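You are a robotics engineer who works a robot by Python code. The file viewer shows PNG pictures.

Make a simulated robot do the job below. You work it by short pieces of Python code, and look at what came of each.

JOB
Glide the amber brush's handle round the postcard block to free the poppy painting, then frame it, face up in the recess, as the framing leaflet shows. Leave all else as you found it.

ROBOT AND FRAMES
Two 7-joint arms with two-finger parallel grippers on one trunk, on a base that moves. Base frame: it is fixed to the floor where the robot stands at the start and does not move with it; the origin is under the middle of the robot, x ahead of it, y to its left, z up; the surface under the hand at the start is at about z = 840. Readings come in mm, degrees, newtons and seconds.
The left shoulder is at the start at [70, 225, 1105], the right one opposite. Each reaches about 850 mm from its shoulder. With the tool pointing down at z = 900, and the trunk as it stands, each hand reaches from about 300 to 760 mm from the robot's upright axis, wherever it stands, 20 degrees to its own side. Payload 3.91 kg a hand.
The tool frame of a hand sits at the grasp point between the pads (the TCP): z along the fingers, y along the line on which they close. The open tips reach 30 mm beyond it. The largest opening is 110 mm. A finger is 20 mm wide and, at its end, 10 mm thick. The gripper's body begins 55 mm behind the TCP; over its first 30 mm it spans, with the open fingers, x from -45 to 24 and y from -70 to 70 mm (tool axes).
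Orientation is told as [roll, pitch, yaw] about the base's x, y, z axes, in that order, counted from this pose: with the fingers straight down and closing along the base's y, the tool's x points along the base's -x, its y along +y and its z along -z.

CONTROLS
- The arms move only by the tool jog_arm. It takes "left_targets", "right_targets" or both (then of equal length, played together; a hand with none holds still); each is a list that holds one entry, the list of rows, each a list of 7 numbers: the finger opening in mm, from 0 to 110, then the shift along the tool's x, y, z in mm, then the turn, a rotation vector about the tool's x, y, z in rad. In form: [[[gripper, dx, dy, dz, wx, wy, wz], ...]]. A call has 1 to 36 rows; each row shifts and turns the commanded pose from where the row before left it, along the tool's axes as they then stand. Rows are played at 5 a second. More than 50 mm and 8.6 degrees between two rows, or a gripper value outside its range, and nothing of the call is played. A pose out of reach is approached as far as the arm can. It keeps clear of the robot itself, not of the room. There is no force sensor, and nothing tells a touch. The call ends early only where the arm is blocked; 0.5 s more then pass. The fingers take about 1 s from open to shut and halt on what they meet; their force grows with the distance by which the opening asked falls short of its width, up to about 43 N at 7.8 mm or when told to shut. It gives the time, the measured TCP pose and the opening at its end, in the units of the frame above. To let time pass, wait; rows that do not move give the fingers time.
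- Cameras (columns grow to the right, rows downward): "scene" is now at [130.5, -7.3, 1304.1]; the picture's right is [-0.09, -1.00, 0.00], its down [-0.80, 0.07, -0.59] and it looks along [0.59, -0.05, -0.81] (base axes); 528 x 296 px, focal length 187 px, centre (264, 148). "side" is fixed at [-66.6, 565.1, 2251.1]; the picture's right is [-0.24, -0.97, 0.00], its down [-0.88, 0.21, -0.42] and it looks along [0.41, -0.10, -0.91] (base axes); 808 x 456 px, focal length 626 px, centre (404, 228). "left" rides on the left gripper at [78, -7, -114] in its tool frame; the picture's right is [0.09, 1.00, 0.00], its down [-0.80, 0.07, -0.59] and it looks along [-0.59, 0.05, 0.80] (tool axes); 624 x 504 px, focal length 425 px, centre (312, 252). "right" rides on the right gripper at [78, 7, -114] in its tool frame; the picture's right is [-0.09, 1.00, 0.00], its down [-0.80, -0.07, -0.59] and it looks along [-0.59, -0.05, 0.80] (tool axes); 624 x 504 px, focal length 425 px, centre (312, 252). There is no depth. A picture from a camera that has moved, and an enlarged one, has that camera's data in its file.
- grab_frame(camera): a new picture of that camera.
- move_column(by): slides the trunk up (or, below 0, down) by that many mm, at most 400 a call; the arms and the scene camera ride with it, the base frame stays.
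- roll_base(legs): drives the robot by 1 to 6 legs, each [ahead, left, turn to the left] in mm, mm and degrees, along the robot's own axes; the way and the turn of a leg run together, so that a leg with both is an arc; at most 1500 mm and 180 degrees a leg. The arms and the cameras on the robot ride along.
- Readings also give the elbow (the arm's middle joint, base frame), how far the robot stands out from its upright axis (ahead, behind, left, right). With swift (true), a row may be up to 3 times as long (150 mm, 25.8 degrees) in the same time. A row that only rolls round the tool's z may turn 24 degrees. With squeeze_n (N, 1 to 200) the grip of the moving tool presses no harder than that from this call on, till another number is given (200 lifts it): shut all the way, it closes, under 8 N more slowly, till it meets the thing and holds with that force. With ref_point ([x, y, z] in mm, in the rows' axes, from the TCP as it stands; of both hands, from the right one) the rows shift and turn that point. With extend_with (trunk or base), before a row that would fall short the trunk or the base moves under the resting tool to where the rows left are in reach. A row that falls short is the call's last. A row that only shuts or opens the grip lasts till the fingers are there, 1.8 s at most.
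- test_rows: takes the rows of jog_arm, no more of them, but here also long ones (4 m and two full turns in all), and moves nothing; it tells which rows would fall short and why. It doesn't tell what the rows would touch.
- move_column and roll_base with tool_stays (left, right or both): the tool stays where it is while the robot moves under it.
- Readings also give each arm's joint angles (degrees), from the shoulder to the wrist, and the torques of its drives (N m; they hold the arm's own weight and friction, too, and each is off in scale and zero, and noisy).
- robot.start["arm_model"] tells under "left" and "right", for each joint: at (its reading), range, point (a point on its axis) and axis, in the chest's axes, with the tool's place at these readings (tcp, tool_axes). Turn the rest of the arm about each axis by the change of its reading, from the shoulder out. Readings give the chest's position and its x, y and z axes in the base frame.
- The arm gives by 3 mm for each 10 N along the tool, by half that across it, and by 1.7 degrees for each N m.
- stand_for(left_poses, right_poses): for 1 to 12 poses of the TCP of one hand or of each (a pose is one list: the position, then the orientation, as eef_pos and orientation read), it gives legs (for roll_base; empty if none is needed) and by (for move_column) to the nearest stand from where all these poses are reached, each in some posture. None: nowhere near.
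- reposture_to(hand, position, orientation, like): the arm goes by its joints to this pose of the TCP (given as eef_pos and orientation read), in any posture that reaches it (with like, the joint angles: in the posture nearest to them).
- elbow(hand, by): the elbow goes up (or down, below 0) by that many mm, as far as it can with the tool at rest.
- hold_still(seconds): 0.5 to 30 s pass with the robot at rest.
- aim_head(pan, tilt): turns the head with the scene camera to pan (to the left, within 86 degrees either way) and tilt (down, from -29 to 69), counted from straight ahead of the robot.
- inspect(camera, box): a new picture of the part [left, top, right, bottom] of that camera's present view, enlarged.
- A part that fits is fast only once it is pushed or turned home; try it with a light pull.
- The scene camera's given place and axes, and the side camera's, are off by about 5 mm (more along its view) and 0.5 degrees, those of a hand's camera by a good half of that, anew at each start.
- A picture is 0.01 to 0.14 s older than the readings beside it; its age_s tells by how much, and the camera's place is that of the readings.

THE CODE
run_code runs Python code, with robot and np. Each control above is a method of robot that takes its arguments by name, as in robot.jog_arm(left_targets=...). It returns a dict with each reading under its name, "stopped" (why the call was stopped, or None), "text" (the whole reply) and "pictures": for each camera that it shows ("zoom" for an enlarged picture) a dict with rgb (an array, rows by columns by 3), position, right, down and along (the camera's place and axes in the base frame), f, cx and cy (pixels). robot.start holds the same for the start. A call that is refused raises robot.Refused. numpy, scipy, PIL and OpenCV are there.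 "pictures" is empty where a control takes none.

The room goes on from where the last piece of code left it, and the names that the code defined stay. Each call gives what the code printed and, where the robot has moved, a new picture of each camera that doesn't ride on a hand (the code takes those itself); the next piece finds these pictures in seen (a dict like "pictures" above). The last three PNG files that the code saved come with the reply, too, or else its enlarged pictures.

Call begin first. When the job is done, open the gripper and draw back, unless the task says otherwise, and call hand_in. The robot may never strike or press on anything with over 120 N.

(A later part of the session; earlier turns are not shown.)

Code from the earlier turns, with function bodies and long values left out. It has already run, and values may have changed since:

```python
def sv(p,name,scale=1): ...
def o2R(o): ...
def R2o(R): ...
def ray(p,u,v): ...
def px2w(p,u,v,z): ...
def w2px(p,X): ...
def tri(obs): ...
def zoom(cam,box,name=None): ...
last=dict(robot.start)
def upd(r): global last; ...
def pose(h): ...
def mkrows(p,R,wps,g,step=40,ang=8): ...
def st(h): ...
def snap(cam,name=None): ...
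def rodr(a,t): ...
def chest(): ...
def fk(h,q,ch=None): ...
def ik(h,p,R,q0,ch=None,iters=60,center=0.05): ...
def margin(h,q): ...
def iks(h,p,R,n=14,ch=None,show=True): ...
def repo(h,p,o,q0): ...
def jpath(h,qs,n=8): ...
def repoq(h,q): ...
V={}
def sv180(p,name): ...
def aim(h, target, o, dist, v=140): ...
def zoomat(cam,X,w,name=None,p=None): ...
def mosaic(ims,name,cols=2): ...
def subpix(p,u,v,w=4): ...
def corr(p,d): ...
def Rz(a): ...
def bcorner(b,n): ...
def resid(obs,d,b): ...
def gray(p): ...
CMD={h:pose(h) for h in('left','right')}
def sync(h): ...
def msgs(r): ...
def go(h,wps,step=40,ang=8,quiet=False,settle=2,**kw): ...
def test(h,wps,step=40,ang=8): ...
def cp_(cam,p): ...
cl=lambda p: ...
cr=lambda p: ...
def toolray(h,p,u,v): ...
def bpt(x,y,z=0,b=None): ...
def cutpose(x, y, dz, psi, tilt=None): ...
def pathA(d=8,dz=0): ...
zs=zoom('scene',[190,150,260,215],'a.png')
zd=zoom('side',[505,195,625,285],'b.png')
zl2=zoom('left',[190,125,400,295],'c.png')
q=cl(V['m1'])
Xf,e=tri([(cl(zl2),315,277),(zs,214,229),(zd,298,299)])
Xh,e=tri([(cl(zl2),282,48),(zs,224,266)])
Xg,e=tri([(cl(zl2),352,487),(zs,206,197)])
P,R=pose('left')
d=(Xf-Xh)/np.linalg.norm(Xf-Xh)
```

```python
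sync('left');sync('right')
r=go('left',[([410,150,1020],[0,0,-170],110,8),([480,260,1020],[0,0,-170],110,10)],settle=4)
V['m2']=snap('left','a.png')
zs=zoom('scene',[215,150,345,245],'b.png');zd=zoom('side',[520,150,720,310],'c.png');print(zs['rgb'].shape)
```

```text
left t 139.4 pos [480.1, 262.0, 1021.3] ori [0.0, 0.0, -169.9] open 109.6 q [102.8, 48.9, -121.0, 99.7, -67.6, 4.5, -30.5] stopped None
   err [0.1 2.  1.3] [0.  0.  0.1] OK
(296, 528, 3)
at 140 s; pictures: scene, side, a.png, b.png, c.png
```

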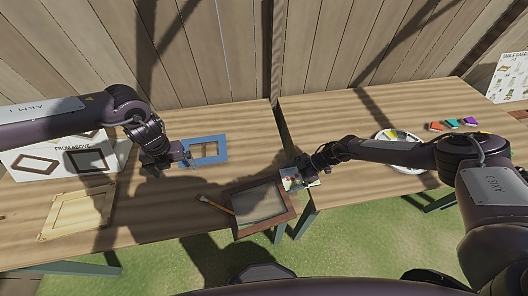

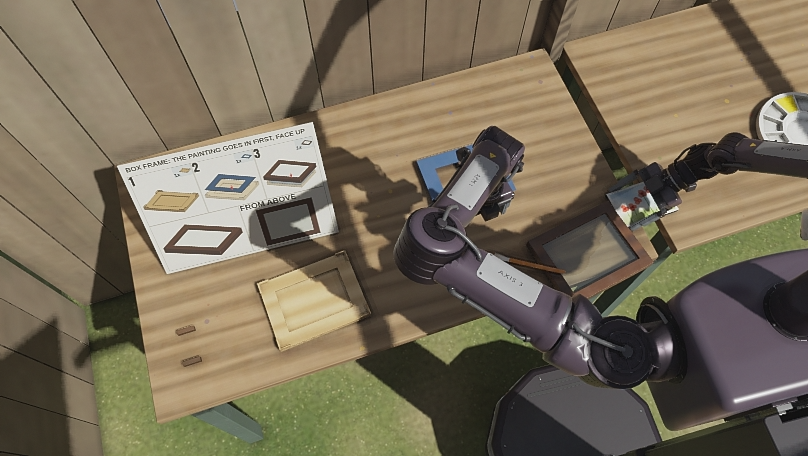

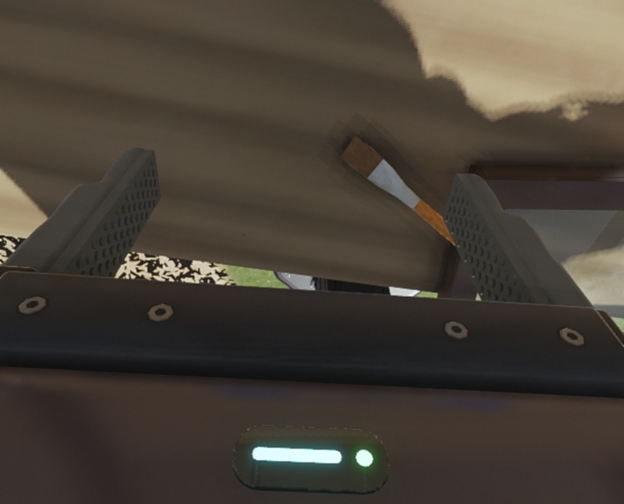

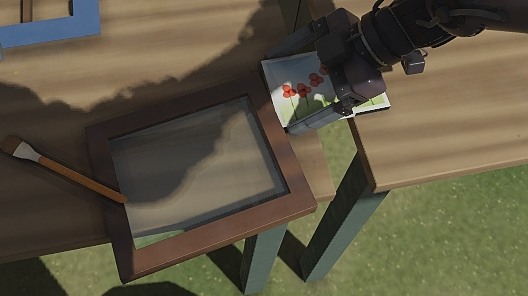

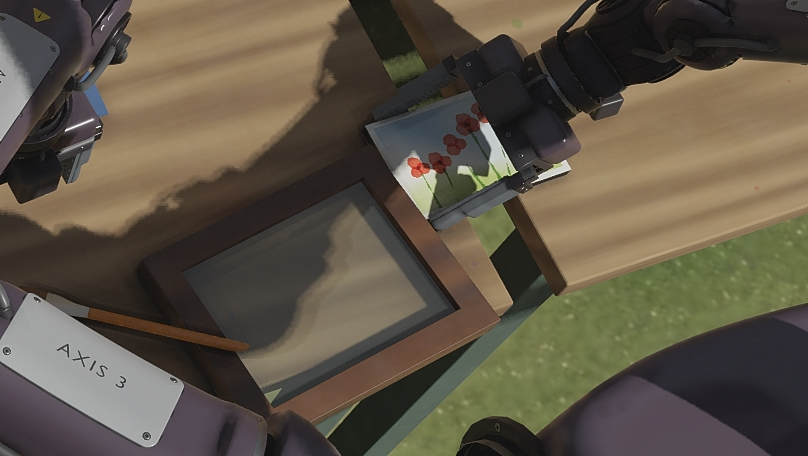

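```python
r=go('left',[([410,150,990],[0,0,-120],110,20)],settle=4)
V['m3']=snap('left','a.png')
r=go('left',[([400,130,990],[0,0,-30],110,20)],settle=4)
V['m4']=snap('left','b.png')
```

```text
left t 142.2 pos [410.7, 151.1, 990.2] ori [-0.5, 0.2, -119.8] open 109.6 q [93.8, 39.3, -113.2, 111.6, -69.9, -4.8, 41.0] stopped None
   err [0.7 1.1 0.2] [0.42 0.33 0.2 ] OK
left t 145.5 pos [401.4, 130.0, 990.2] ori [0.2, 0.4, -30.4] open 109.6 q [91.3, 36.7, -110.2, 112.1, -71.7, -6.3, 133.9] stopped None
   err [1.4 0.  0.2] [ 0.37  0.25 -0.4 ] OK
at 146 s; pictures: scene, side, a.png, b.png
```

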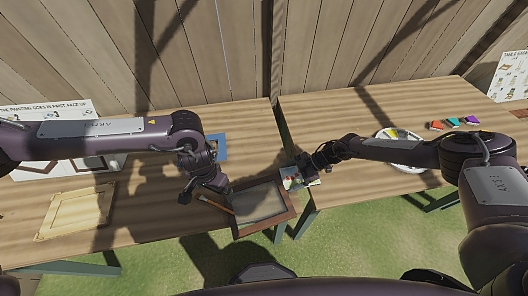

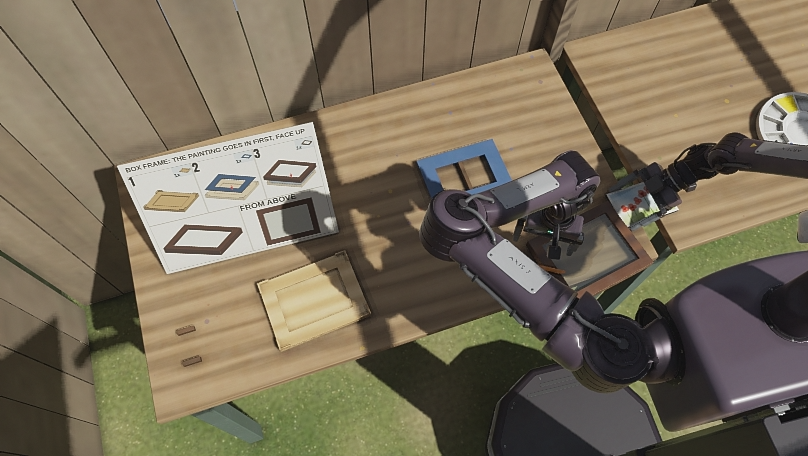

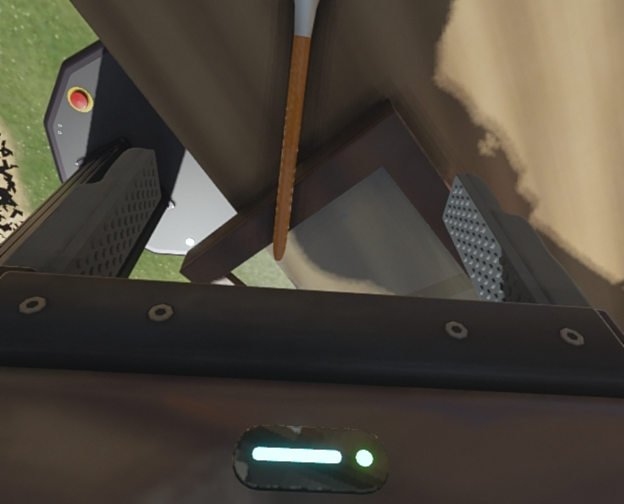

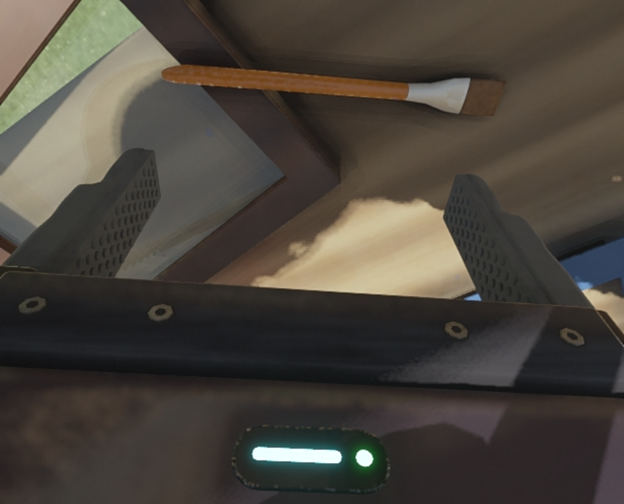

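```python
zt=zoom('left',[140,35,244,119],'a.png')
T,e=tri([(cl(V['m3']),279,261),(cl(V['m4']),161,74)]);print('tip',T,e)
F,e=tri([(cl(V['m3']),301,36),(cl(V['m4']),408,92),(cl(V['m2']),417,205)]);print('ferrule',F,e)
H,e=tri([(cl(V['m4']),500,98),(cl(V['m2']),348,147)]);print('hair',H,e)
d=F-T;print(np.linalg.norm(d),np.degrees(np.arctan2(d[1],d[0])),np.degrees(np.arcsin(d[2]/np.linalg.norm(d))),np.linalg.norm(H-T))
print('frame FL top',tri([(cl(V['m3']),388,100),(cl(V['m4']),340,182)]),'inner',tri([(cl(V['m3']),383,167),(cl(V['m4']),286,177)]))
print('frame NL top',px2w(cl(V['m3']),181,272,864))
for nm,uv in dict(FL=(85,127),FR=(257,74),NR=(316,205),NL=(122,284)).items(): print(nm,px2w(zs,*uv,864))
for nm,uv in dict(FL=(140,262),FR=(368,146),NR=(499,320)).items(): print(nm,px2w(zd,*uv,864))
print('block',px2w(zd,365,124,852),px2w(zd,430,219,852),px2w(zd,566,160,852))
print('table1 corner',px2w(zd,513,305,840),px2w(zd,352,0,840),'table2',px2w(zd,565,284,840),px2w(zd,403,0,840))
print('front edge',px2w(cl(V['m3']),70,0,840),px2w(cl(V['m3']),235,211,840))
```

```text
tip [351.52  74.25 881.73] [0.18, 0.18]
ferrule [421.53 180.13 871.76] [7.29, 6.34, 12.05]
hair [447.33 228.75 858.57] [2.58, 2.58]
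127.32087188377578 56.52428518861708 -4.489387160839602 183.2674297121715
frame FL top (array([452.7 , 132.13, 860.4 ]), [4.04, 4.04]) inner (array([435.34, 100.15, 863.96]), [0.31, 0.31])
frame NL top [274.54  83.84 864.  ]
FL [446.68 127.45 864.  ]
FR [501.67 -99.12 864.  ]
NR [ 324.69 -144.33  864.  ]
NL [261.37  80.63 864.  ]
FL [447.99 133.37 864.  ]
FR [505.96 -94.89 864.  ]
NR [ 326.9  -140.98  864.  ]
block [ 532.09 -106.08  852.  ] [ 431.72 -126.52  852.  ] [ 456.87 -264.23  852.  ]
table1 corner [ 343.68 -170.26  840.  ] [ 661.59 -147.76  840.  ] table2 [ 351.2  -221.33  840.  ] [ 650.45 -193.51  840.  ]
front edge [313.27 251.81 840.  ] [326.16 100.98 840.  ]
at 146 s; pictures: a.png
```

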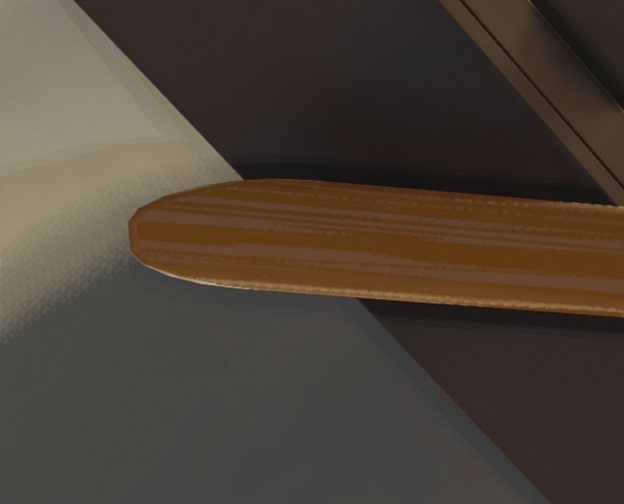

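```python
F,e=tri([(cl(V['m3']),301,36),(cl(V['m4']),408,92)]);print('ferrule',F,e)
d=F-T;print(np.linalg.norm(d),np.degrees(np.arctan2(d[1],d[0])),np.degrees(np.arcsin(d[2]/np.linalg.norm(d))))
r=go('left',[([480,400,1020],[0,0,-60],110)],quiet=True)
pr=snap('right');q=cr(pr);print('block left corners',px2w(q,190,221,852.2),px2w(q,437,203,852.2))
robot.hold_still(seconds=0.5);upd(robot.hold_still(seconds=0.5));sync('right');st('right')
P,R=CMD['right']
r=go('right',[(P+[0,0,1.0],R,110)],settle=5,squeeze_n=200)
pr=snap('right','a.png')
r=go('right',[(P+[0.3,-3,5],R,110,3),(P+[0.5,-6,50],R,110,10)],settle=3)
pr=snap('right','b.png')
```

```text
ferrule [420.8  185.24 857.28] [0.4, 0.4]
133.1008756330735 58.02526852076805 -10.584154437159135
block left corners [535.88 -98.94 852.2 ] [ 432.21 -110.44  852.2 ]
right t 149.3 pos [488.6, -149.8, 867.6] ori [0.0, -48.2, 95.0] open 99.8 q [68.8, 42.1, -115.3, 71.1, -22.4, 38.9, 34.9] stopped None
right t 151.1 pos [487.4, -149.5, 867.9] ori [0.1, -48.2, 94.9] open 109.7 q [68.9, 42.3, -115.3, 71.5, -22.4, 38.7, 34.9] stopped None
   err [-1.2  0.3 -0.7] [-0.01  0.07 -0.03] OK
right t 153.5 pos [487.2, -156.8, 916.8] ori [0.1, -48.2, 94.9] open 109.7 q [74.8, 48.2, -114.2, 80.0, -27.4, 37.4, 35.7] stopped None
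   err [-1.9 -1.  -0.8] [-0.01  0.07 -0.03] OK
at 154 s; pictures: scene, side, a.png, b.png
```

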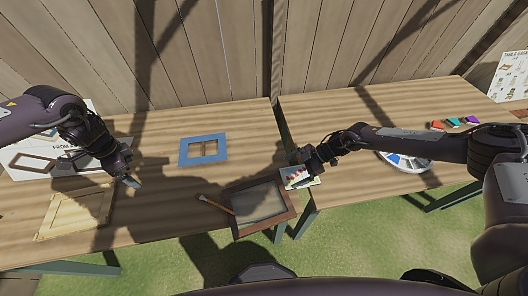

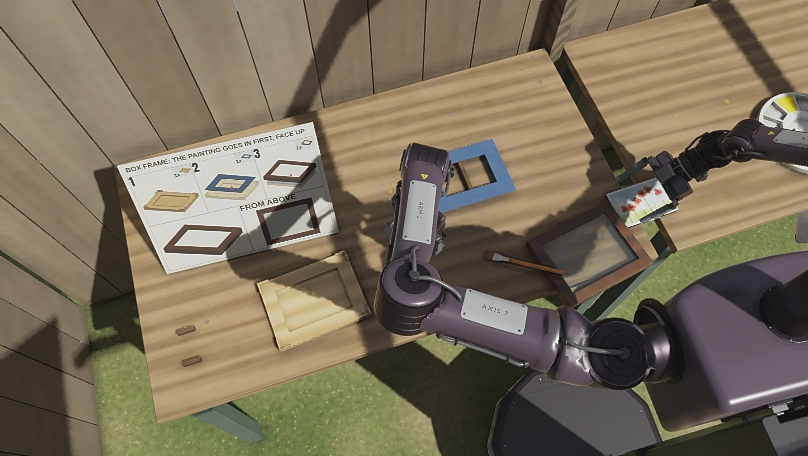

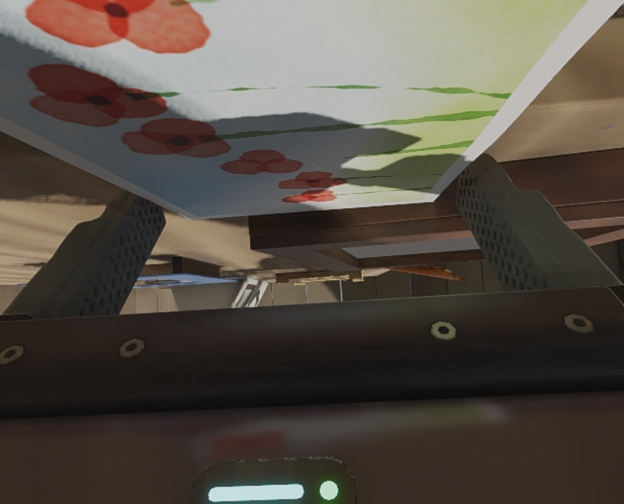

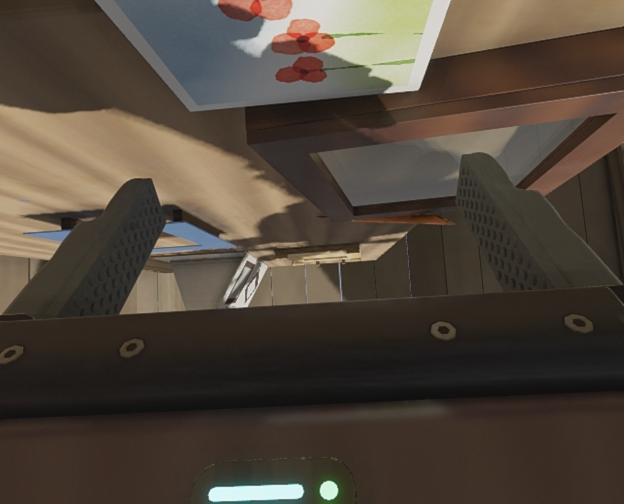

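```python
r=go('right',[([480,-170,990],[0,0,95],110,20)],settle=4)
V['bk1']=snap('right','a.png')
OB=[0,11,58];RB=o2R(OB)
G=np.array([T[0],T[1],877.5])-RB[:,0]*105;print(G)
Pg=G-20*RB[:,2]
if test('right',[([420,60,1000],[0,0,60]),(Pg-50*RB[:,2],OB),(Pg,OB)]):
    r=go('right',[([420,60,1000],[0,0,60],110),(Pg-40*RB[:,2],OB,32,20)],settle=5)
    p=snap('right','b.png');q=cr(p)
    for s in (0,50,105,133): print(s,w2px(q,np.array([T[0],T[1],877.5])-RB[:,0]*s))
```

```text
right t 156.0 pos [477.9, -169.2, 989.7] ori [0.0, 0.5, 94.9] open 109.7 q [96.8, 34.7, -118.6, 97.2, -65.0, 2.1, 56.7] stopped None
   err [-2.1  0.8 -0.3] [-0.5  -0.04 -0.1 ] OK
[406.14 161.66 857.47]
right hand would fall short: row 9, 10, 12 (row 9: the arm would meet the robot's body; short by 23.0 mm and 2.0 degrees; no clear posture reaches the last pose from here; it does with the base 71.0 mm ahead and 71.0 to the left; it does with the tool turned by [13.0, -8.0, 0.0] degrees about the base axes; with extend_with the robot looks for a place from which the rows are in reach)
at 156 s; pictures: scene, side, a.png
```

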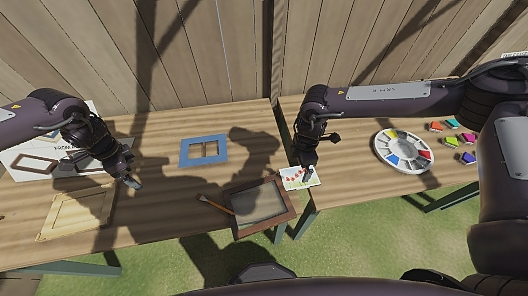

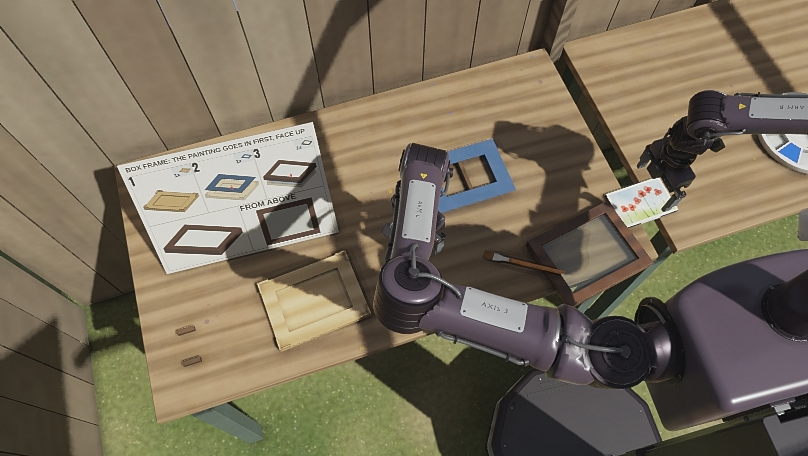

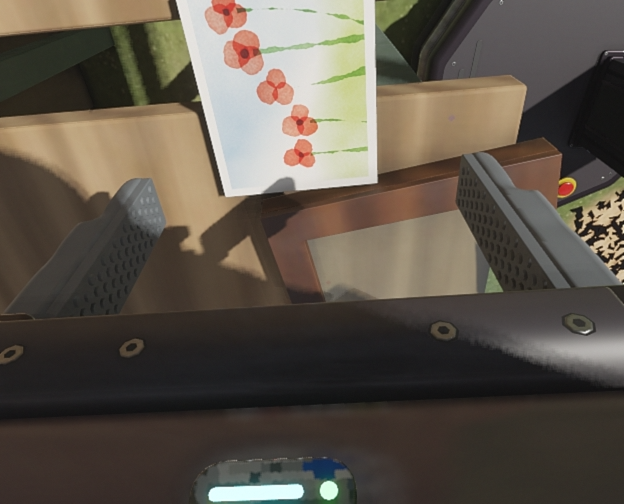

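```python
for pit in (5,0,-8):
    OB2=[0,pit,58];R2=o2R(OB2);Pg=G-20*R2[:,2];print(pit)
    test('right',[([420,40,990],[0,-5,60]),(Pg+[0,0,40],OB2),(Pg,OB2)])
```

```text
5
right hand would fall short: row 10, 11 (row 10: the arm would meet the robot's body; short by 26.0 mm and 2.0 degrees; no clear posture reaches the last pose from here; it does with the base 71.0 mm ahead and 71.0 to the left; it does with the tool turned by [15.0, 3.0, -1.0] degrees about the base axes; with extend_with the robot looks for a place from which the rows are in reach)
0
right hand would fall short: row 10, 11 (row 10: the arm would meet the robot's body; short by 9.0 mm and 0.0 degrees; the last pose is in reach with the trunk moved by -100.0 mm; with extend_with the robot looks for a place from which the rows are in reach)
-8
every row is in reach
at 156 s; pictures: scene, side
```

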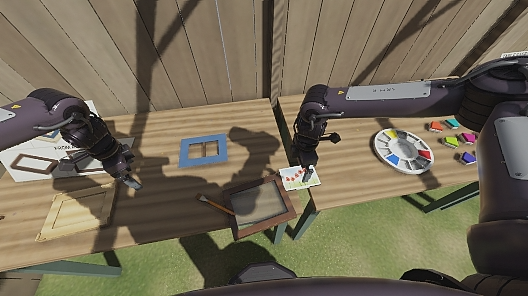

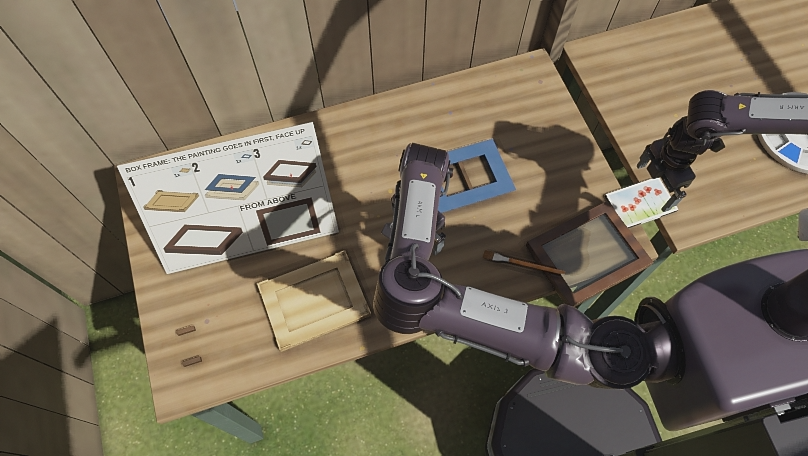

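```python
OB2=[0,-8,58];R2=o2R(OB2);Pg=G-19*R2[:,2]
r=go('right',[([420,40,990],[0,-5,60],110,30),(Pg+[0,0,35],OB2,32,20)],settle=5)
p=snap('right','b.png');q=cr(p)
for s in (0,50,105,133): print(s,w2px(q,np.array([T[0],T[1],877.5])-RB[:,0]*s))
P,R=pose('right')
for uv in ((312,10),(312,100),(312,200)): print(uv,R.T@(px2w(q,*uv,858)-P))
```

```text
right t 160.3 pos [402.6, 161.0, 907.6] ori [-0.2, -7.3, 58.1] open 31.6 q [74.5, -13.9, -110.1, 65.7, -62.1, -10.4, 111.9] stopped None
   err [-2.14  1.58 -3.68] [-0.7   0.2   0.07] OK
0 [ 235.61 -240.7 ]
50 [274.06  14.73]
105 [295.29 155.77]
133 [302.34 202.61]
(312, 10) [55.32  8.73 42.89]
(312, 100) [26.37  6.22 46.61]
(312, 200) [-18.     2.38  52.3 ]
at 160 s; pictures: scene, side, b.png
```

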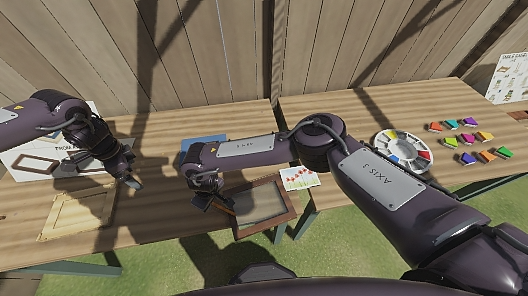

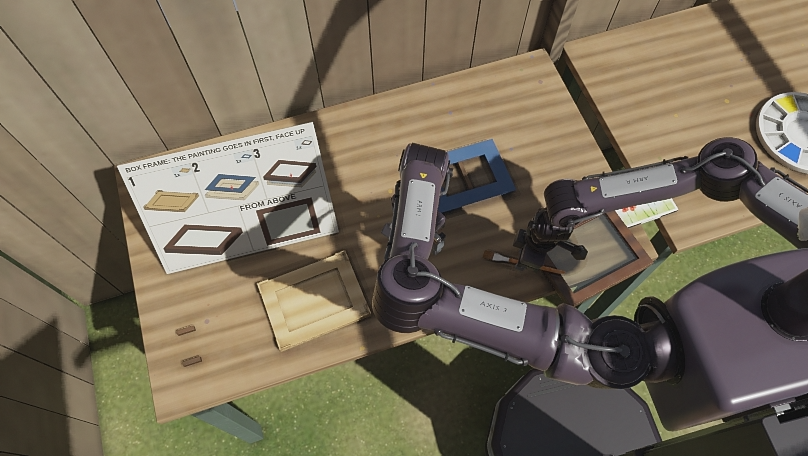

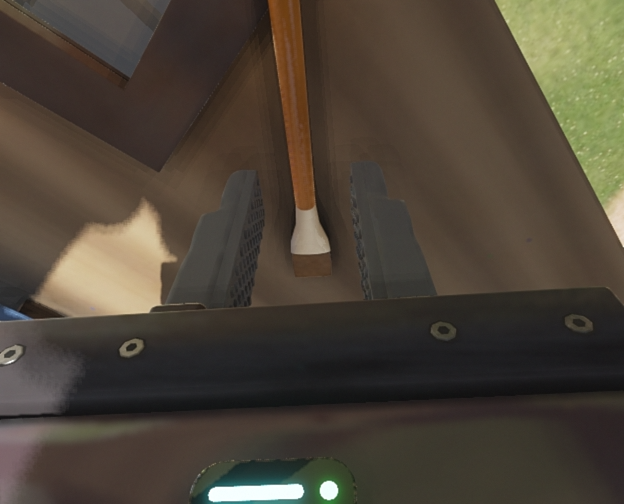

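```python
sync('right');P,R=CMD['right']
P1=np.array([P[0],P[1],876.8])
r=go('right',[(P1,R,32,8)],settle=4)
p=snap('right','a.png')
r=go('right',[(P1,R,14)],settle=3,quiet=True)
r=go('right',[(P1,R,0)],settle=4)
pa=snap('right')
r=go('right',[(P1+[0,0,15],R,0,5),(P1+[0,0,40],R,0,10)],settle=4)
pb=snap('right');mosaic([pa['rgb'],pb['rgb']],'b.png')
zoom('scene',[170,160,270,230],'c.png');
```

```text
right t 162.0 pos [402.9, 161.7, 879.3] ori [-0.2, -7.3, 58.1] open 31.6 q [70.9, -15.4, -112.6, 60.7, -59.0, -10.7, 108.9] stopped None
   err [0.3 0.7 2.5] [0. 0. 0.] OK
right t 165.2 pos [403.4, 160.7, 878.7] ori [-0.2, -7.8, 58.1] open 7.1 q [70.9, -14.9, -112.5, 61.4, -58.6, -11.1, 109.0] stopped None
   err [ 0.8 -0.3  1.9] [ 0.42 -0.26  0.  ] OK
right t 167.3 pos [402.6, 159.9, 918.1] ori [-0.2, -7.7, 58.1] open 7.1 q [76.4, -13.3, -109.6, 68.3, -62.8, -9.9, 113.6] stopped None
   err [ 0.  -1.1  1.3] [ 0.34 -0.21  0.  ] OK
at 167 s; pictures: scene, side, a.png, b.png, c.png
```

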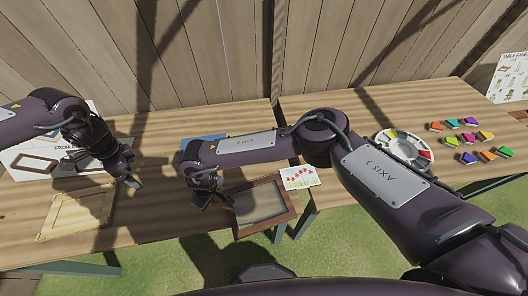

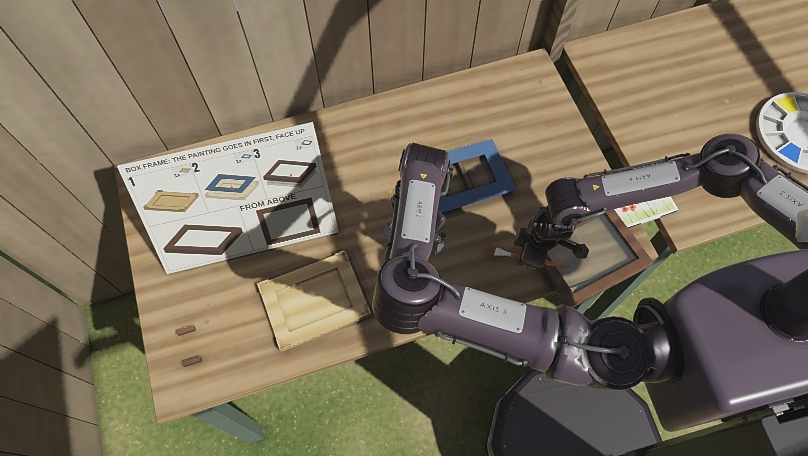

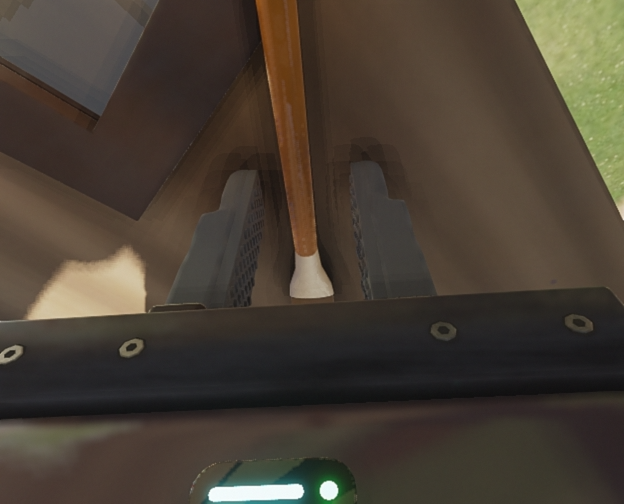

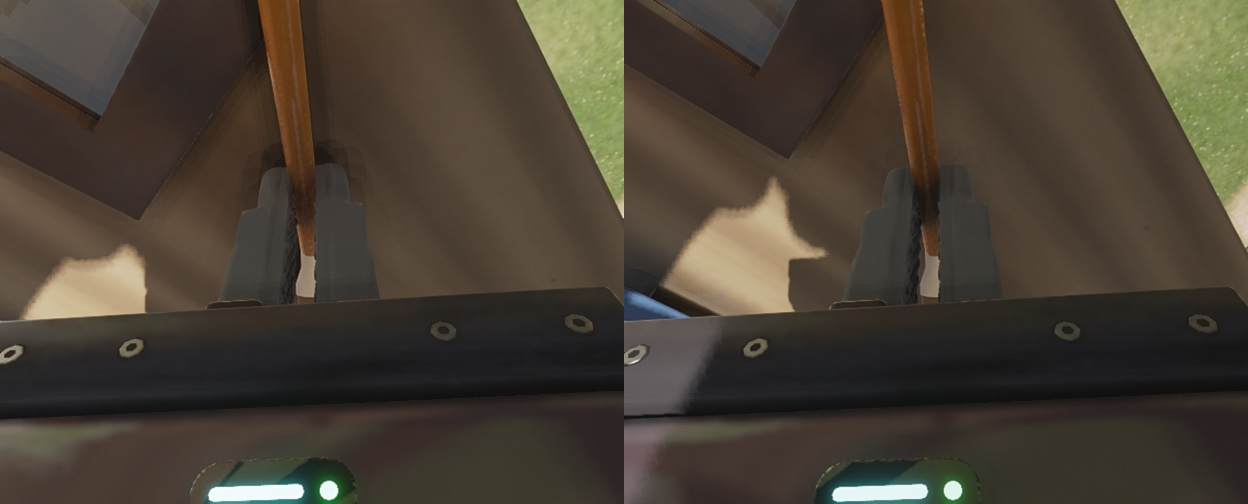

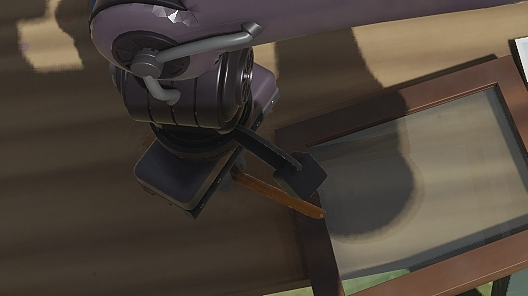

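```python
ims=[]
r=go('right',[([420,120,1020],[0,-8,60],0,12)],settle=3);ims.append(snap('right')['rgb'][:320,150:470])
if r['ok'] and 5<last['right_opening']<9:
    r=go('right',[([500,-100,1050],[0,-8,100],0,15),([520,-300,1080],[0,0,150],0,15)],ang=4,settle=3);ims.append(snap('right')['rgb'][:320,150:470])
mosaic(ims,'a.png')
r=go('left',[([440,150,1020],[0,0,-76],110,30),([390,60,1020],[0,0,-76],110,30)],settle=4)
V['f1']=snap('left','b.png')
```

```text
right t 170.0 pos [420.3, 119.7, 1021.7] ori [0.0, -8.2, 60.1] open 7.1 q [88.1, -1.9, -100.5, 85.0, -72.0, -4.9, 116.5] stopped None
   err [ 0.3 -0.3  1.7] [ 0.17 -0.1   0.1 ] OK
right t 176.7 pos [519.2, -300.9, 1079.1] ori [-0.2, 0.0, 150.1] open 7.1 q [112.5, 48.0, -125.4, 91.8, -70.6, 14.2, -18.5] stopped None
   err [-0.8 -0.9 -0.9] [ 0.17 -0.1   0.1 ] OK
left t 181.1 pos [389.6, 60.9, 1021.4] ori [-0.2, 0.3, -75.9] open 109.6 q [97.5, 23.6, -111.4, 111.8, -70.8, -0.3, 100.9] stopped None
   err [-0.4  0.9  1.4] [0.24 0.27 0.1 ] OK
at 181 s; pictures: scene, side, a.png, b.png
```

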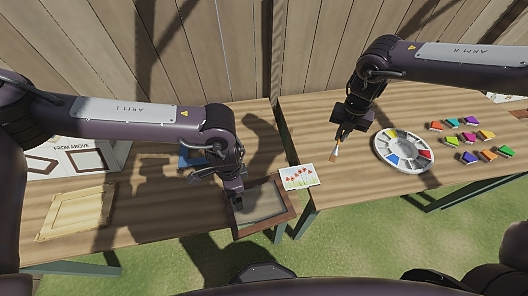

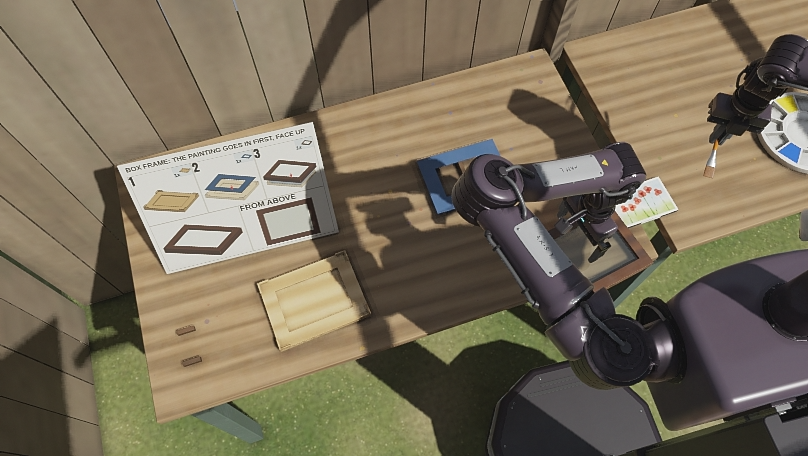

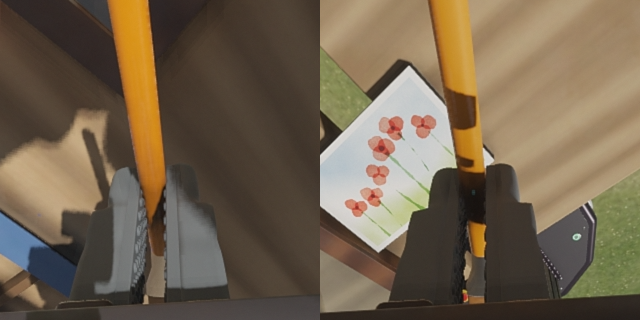

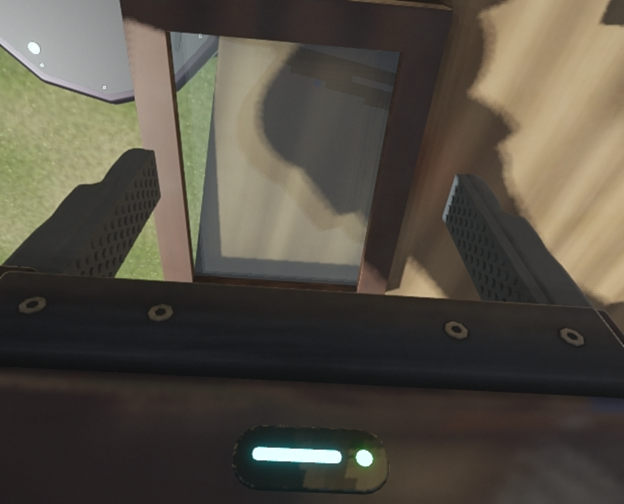

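```python
q=cl(V['f1'])
for nm,uv in dict(FL=(450,9),iNL=(167,31),iFL=(402,52),iNR=(192,283),iFR=(357,291)).items(): print(nm,px2w(q,*uv,864))
zf=zoom('left',[150,215,254,299],'a.png')
r=go('left',[([400,110,960],[0,0,-166.5],110,30)],settle=4)
V['f2']=snap('left','b.png')
```

```text
FL [450.26 129.81 864.  ]
iNL [301.77  67.18 864.  ]
iFL [434.64 101.04 864.  ]
iNR [ 347.1  -116.93  864.  ]
iFR [480.75 -79.95 864.  ]
left t 184.4 pos [400.6, 111.8, 960.4] ori [-0.4, 0.0, -166.7] open 109.6 q [97.0, 26.9, -125.2, 108.8, -57.9, -4.1, 2.2] stopped None
   err [0.6 1.8 0.4] [ 0.39  0.09 -0.2 ] OK
at 184 s; pictures: scene, side, a.png, b.png
```

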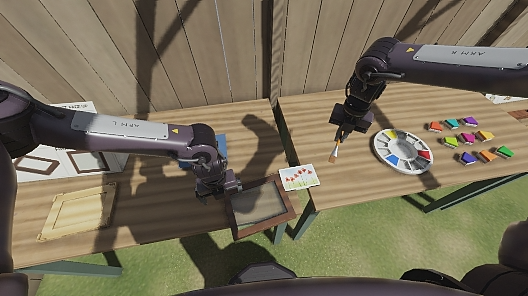

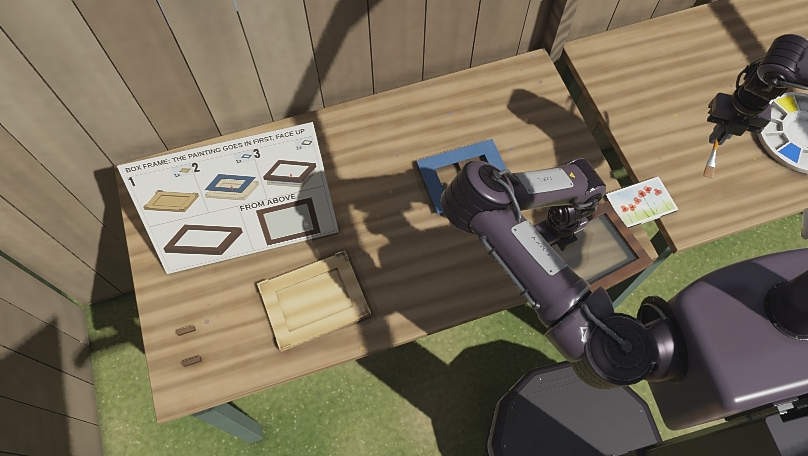

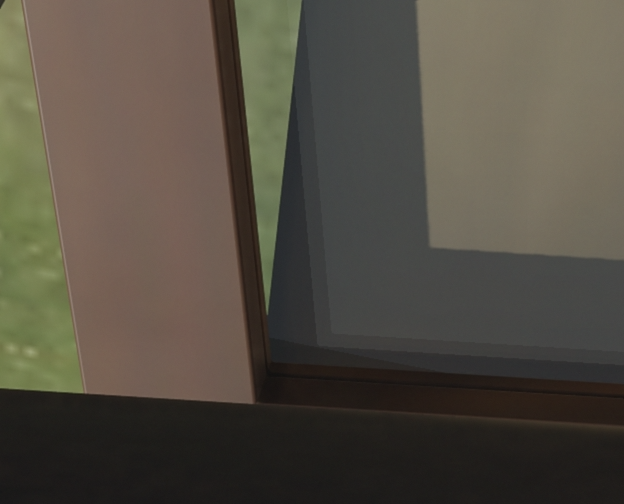

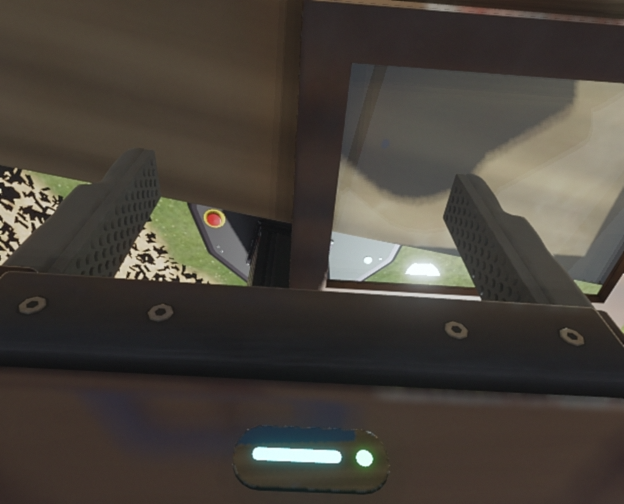

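```python
X=px2w(cl(zf),255,403,864);print(X)
for z in (864,860,858,856,854,852,850): print(z,w2px(cl(zf),[X[0],X[1],z]))
q=cl(V['f2'])
a=px2w(q,303,2,864);b=px2w(q,290,285,864);c=px2w(q,352,63,864);d=px2w(q,326,286,864);print(a,b,c,d)
print(np.degrees(np.arctan2(*(a-b)[[1,0]])),np.degrees(np.arctan2(*(c-d)[[1,0]])))
print(tri([(q,352,63),(cl(V['f1']),402,52),(cl(V['m3']),383,167),(cl(V['m4']),286,177)]))
```

```text
[ 347.33 -115.89  864.  ]
864 [255. 403.]
860 [261.62 384.72]
858 [264.89 375.7 ]
856 [268.13 366.77]
854 [271.34 357.91]
852 [274.52 349.14]
850 [277.67 340.44]
[450.37 130.64 864.  ] [295.02  90.38 864.  ] [434.12 101.6  864.  ] [301.74  67.81 864.  ]
14.52950892395891 14.318285944010778
(array([434.66, 101.19, 865.73]), [0.7, 0.43, 0.63, 0.82])
at 184 s; pictures: none, as the robot has not moved
```

```python
def probe(h,xy,R,z0,zmin,g=None,stepz=1.0,lim=2.0,verbose=True):
    go(h,[([xy[0],xy[1],z0],R,g,15)],quiet=True,settle=3)
    off=last[h+'_eef_pos'][2]-z0;z=z0;log=[]
    while z>zmin:
        z-=stepz
        r=go(h,[([xy[0],xy[1],z],R,g)],quiet=True,settle=2);zm=last[h+'_eef_pos'][2];log.append((round(z,1),zm))
        if not r['ok']: break
        if len(log)>=3 and abs(log[-1][1]-log[-3][1])<0.35 and zm-z-off>lim*0.6: break
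    if verbose: print('off',round(off,2),log)
    return log[-1][1],z
OF=[0,0,-165.6];u=Rz(14.4)@[1,0,0];w=Rz(14.4)@[0,1,0]
M=np.array([450.4,130.6,0])-92*u-12.2*w;print(M)
Mp=M+35*u
go('left',[([Mp[0],Mp[1],920],OF,0,20)],settle=3)
zt,zc=probe('left',Mp,OF,899,889,0)
go('left',[([Mp[0],Mp[1],915],OF,0,10),([M[0],M[1],915],OF,50,20)],settle=4)
snap('left','a.png');
```

```text
[364.32  95.9    0.  ]
left t 185.8 pos [397.6, 106.8, 921.7] ori [-0.1, -0.1, -165.6] open 0.1 q [91.9, 24.9, -126.2, 104.6, -55.2, -6.9, 1.4] stopped None
   err [-0.62  2.19  1.7 ] [ 0.07  0.12 -0.  ] OK
off 1.3 [(898.0, 898.2), (897.0, 898.0), (896.0, 895.6), (895.0, 897.0), (894.0, 897.0), (893.0, 897.0)]
left t 193.2 pos [363.9, 99.1, 916.7] ori [-0.1, -0.1, -165.5] open 49.9 q [87.5, 25.4, -124.0, 108.2, -57.0, -12.6, 4.3] stopped None
   err [-0.42  3.2   1.7 ] [0.07 0.12 0.1 ] OK
at 193 s; pictures: scene, side, a.png
```

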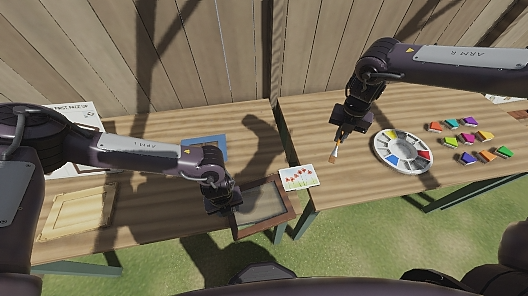

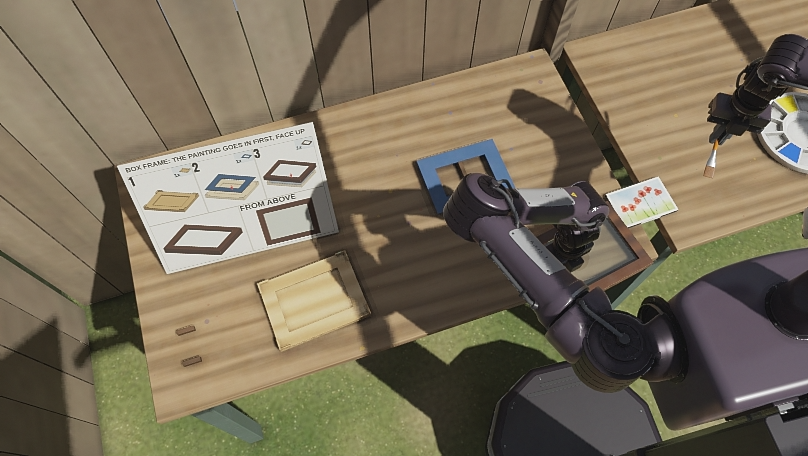

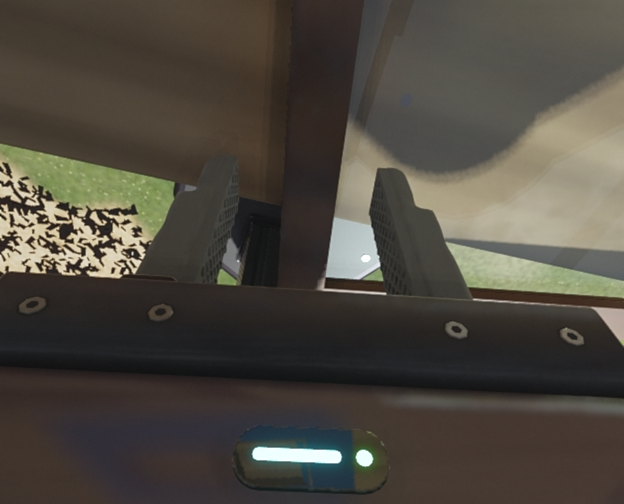

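```python
def bias(h,d): CMD[h]=(CMD[h][0]+np.array(d,float),CMD[h][1])
bias('left',[-0.4,2.4,1.4])
go('left',[([M[0],M[1]+0.5,891.3],OF,50,6)],settle=3)
go('left',[([M[0],M[1]+0.5,891.3],OF,30)],settle=3,quiet=True)
go('left',[([M[0],M[1]+0.5,891.3],OF,12)],settle=4)
pa=snap('left')
if 20<last['left_opening']<27:
    r=go('left',[([M[0]+3,M[1]+25,891.5],OF,12,5),([M[0]+35,M[1]+90,891.5],[0,0,-168],12,8)],settle=3)
pb=snap('left');mosaic([pa['rgb'],pb['rgb']],'a.png')
```

```text
left t 194.9 pos [364.8, 95.2, 890.0] ori [-0.1, -0.1, -165.5] open 49.9 q [84.2, 23.7, -125.1, 104.2, -54.6, -13.8, 2.3] stopped None
   err [ 0.48 -1.2  -1.3 ] [0.07 0.12 0.1 ] OK
left t 198.1 pos [365.0, 95.1, 890.0] ori [-0.3, -0.2, -165.5] open 23.0 q [84.2, 23.5, -125.0, 104.0, -54.8, -13.6, 2.3] stopped None
   err [ 0.68 -1.3  -1.3 ] [0.24 0.27 0.1 ] OK
left t 202.2 pos [400.3, 185.0, 889.2] ori [-0.3, -0.1, -168.0] open 23.0 q [83.4, 39.1, -123.0, 102.0, -54.5, -12.5, -17.5] stopped None
   err [ 0.98 -0.9  -2.3 ] [ 0.27  0.16 -0.  ] OK
at 202 s; pictures: scene, side, a.png
```

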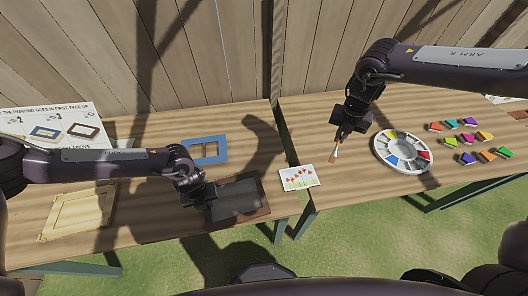

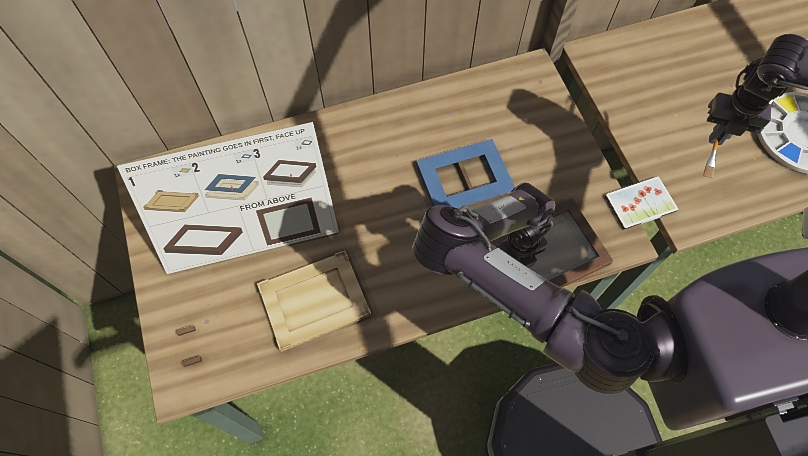

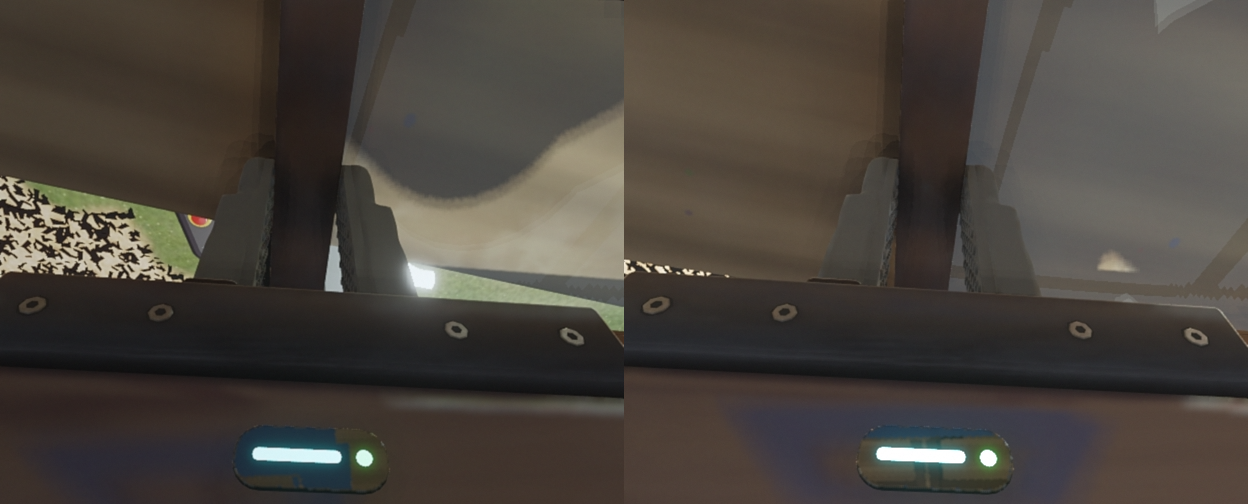

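```python
r=go('left',[([430,290,892],[0,0,-172],12,12),([445,432,892],[0,0,-176],12,12)],settle=3)
r=go('left',[([445,432,892],[0,0,-176],50)],settle=5,quiet=True)
r=go('left',[([445,432,940],[0,0,-176],50,12),([480,330,1040],[0,0,-176],40,30)],settle=3)
V['f3']=snap('left','a.png')
# hand-over poses
def Rxyz(x,z):
    x=np.array(x,float);z=np.array(z,float);z/=np.linalg.norm(z);x=x-z*(x@z);x/=np.linalg.norm(x);return np.array([x,np.cross(z,x),z]).T
a=np.radians(19)
RHl=Rxyz([1,0,0],[0,-1,0]);RHr=Rxyz([np.cos(a),np.sin(a),0],[-np.sin(a),np.cos(a),0])
print('brush dir in right tool -> world',RHr@np.array([np.cos(a),0,-np.sin(a)]))
test('left',[([500,200,1080],Rxyz([1,0,0],[0,-1,-1])),([520,100,1100],RHl),([520,20,1100],RHl)])
test('right',[([500,-200,1080],Rxyz([1,0,0],[0,1,-1])),([470,-20,1100],RHr)])
```

```text
left t 207.9 pos [446.3, 433.7, 891.4] ori [-0.4, 0.1, -175.9] open 23.0 q [85.3, 63.4, -122.8, 83.1, -52.8, 1.5, -65.0] stopped None
   err [ 1.3  1.7 -0.6] [ 0.41 -0.07  0.1 ] OK
left t 213.0 pos [481.6, 327.6, 1040.8] ori [-0.2, -0.1, -175.9] open 40.2 q [100.5, 58.7, -113.8, 96.8, -74.7, 3.5, -48.5] stopped None
   err [ 1.6 -2.4  0.8] [0.19 0.11 0.1 ] OK
brush dir in right tool -> world [1. 0. 0.]
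every row is in reach
every row is in reach
at 213 s; pictures: scene, side, a.png
```

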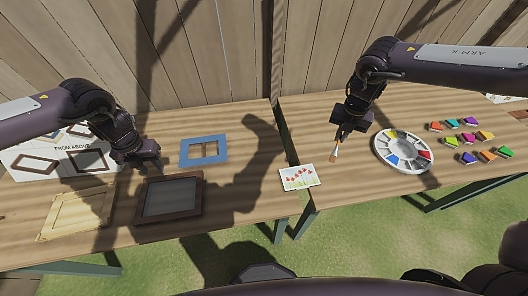

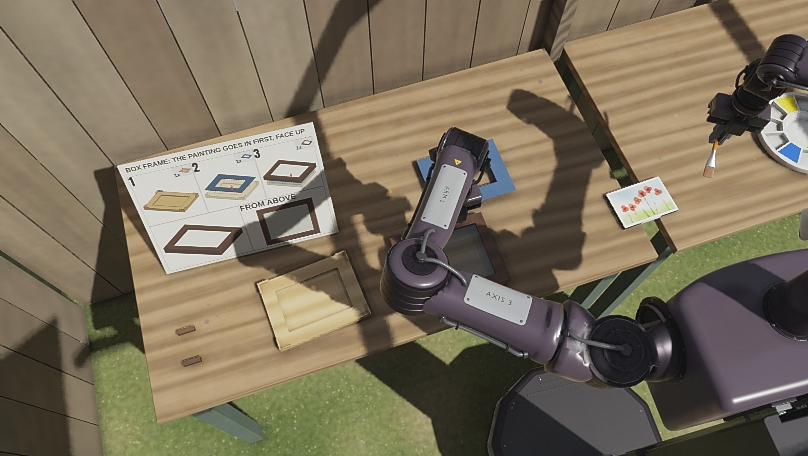

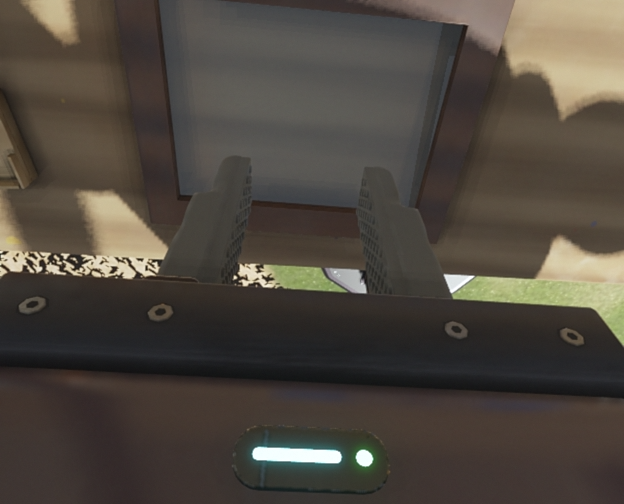

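```python
okr=test('right',[([500,-150,1060],Rxyz([1,0,0],[0,1,-1])),([470,-20,1030],RHr)])
okl=test('left',[([510,220,1050],Rxyz([1,0,0],[0,-1,-1])),([520,90,1030],RHl),([520,20,1030],RHl)])
if okr and okl:
    r=go('right',[([500,-150,1060],Rxyz([1,0,0],[0,1,-1])),([470,-20,1030],RHr)],step=15,ang=4,settle=4)
    r=go('left',[([510,220,1050],Rxyz([1,0,0],[0,-1,-1]),40),([516,75,1030],RHl,40)],step=25,settle=4)
    pl=snap('left','a.png');pr=snap('right','b.png');zs=zoom('scene',[200,100,320,200],'c.png')
```

```text
every row is in reach
every row is in reach
right t 219.2 pos [469.4, -20.5, 1030.9] ori [-90.3, 0.1, -160.8] open 7.1 q [61.8, 35.4, -100.9, 70.1, -6.3, 71.6, -41.8] stopped None
   err [-0.6 -0.5  0.9] [0.32 0.   0.2 ] OK
left t 222.5 pos [518.2, 73.2, 1029.2] ori [89.6, -0.2, -179.6] open 40.2 q [51.4, 45.7, -83.9, 75.7, -8.7, 59.4, -41.8] stopped None
   err [ 2.2 -1.8 -0.8] [0.4 0.2 0.4] OK
at 223 s; pictures: scene, side, a.png, b.png, c.png
```

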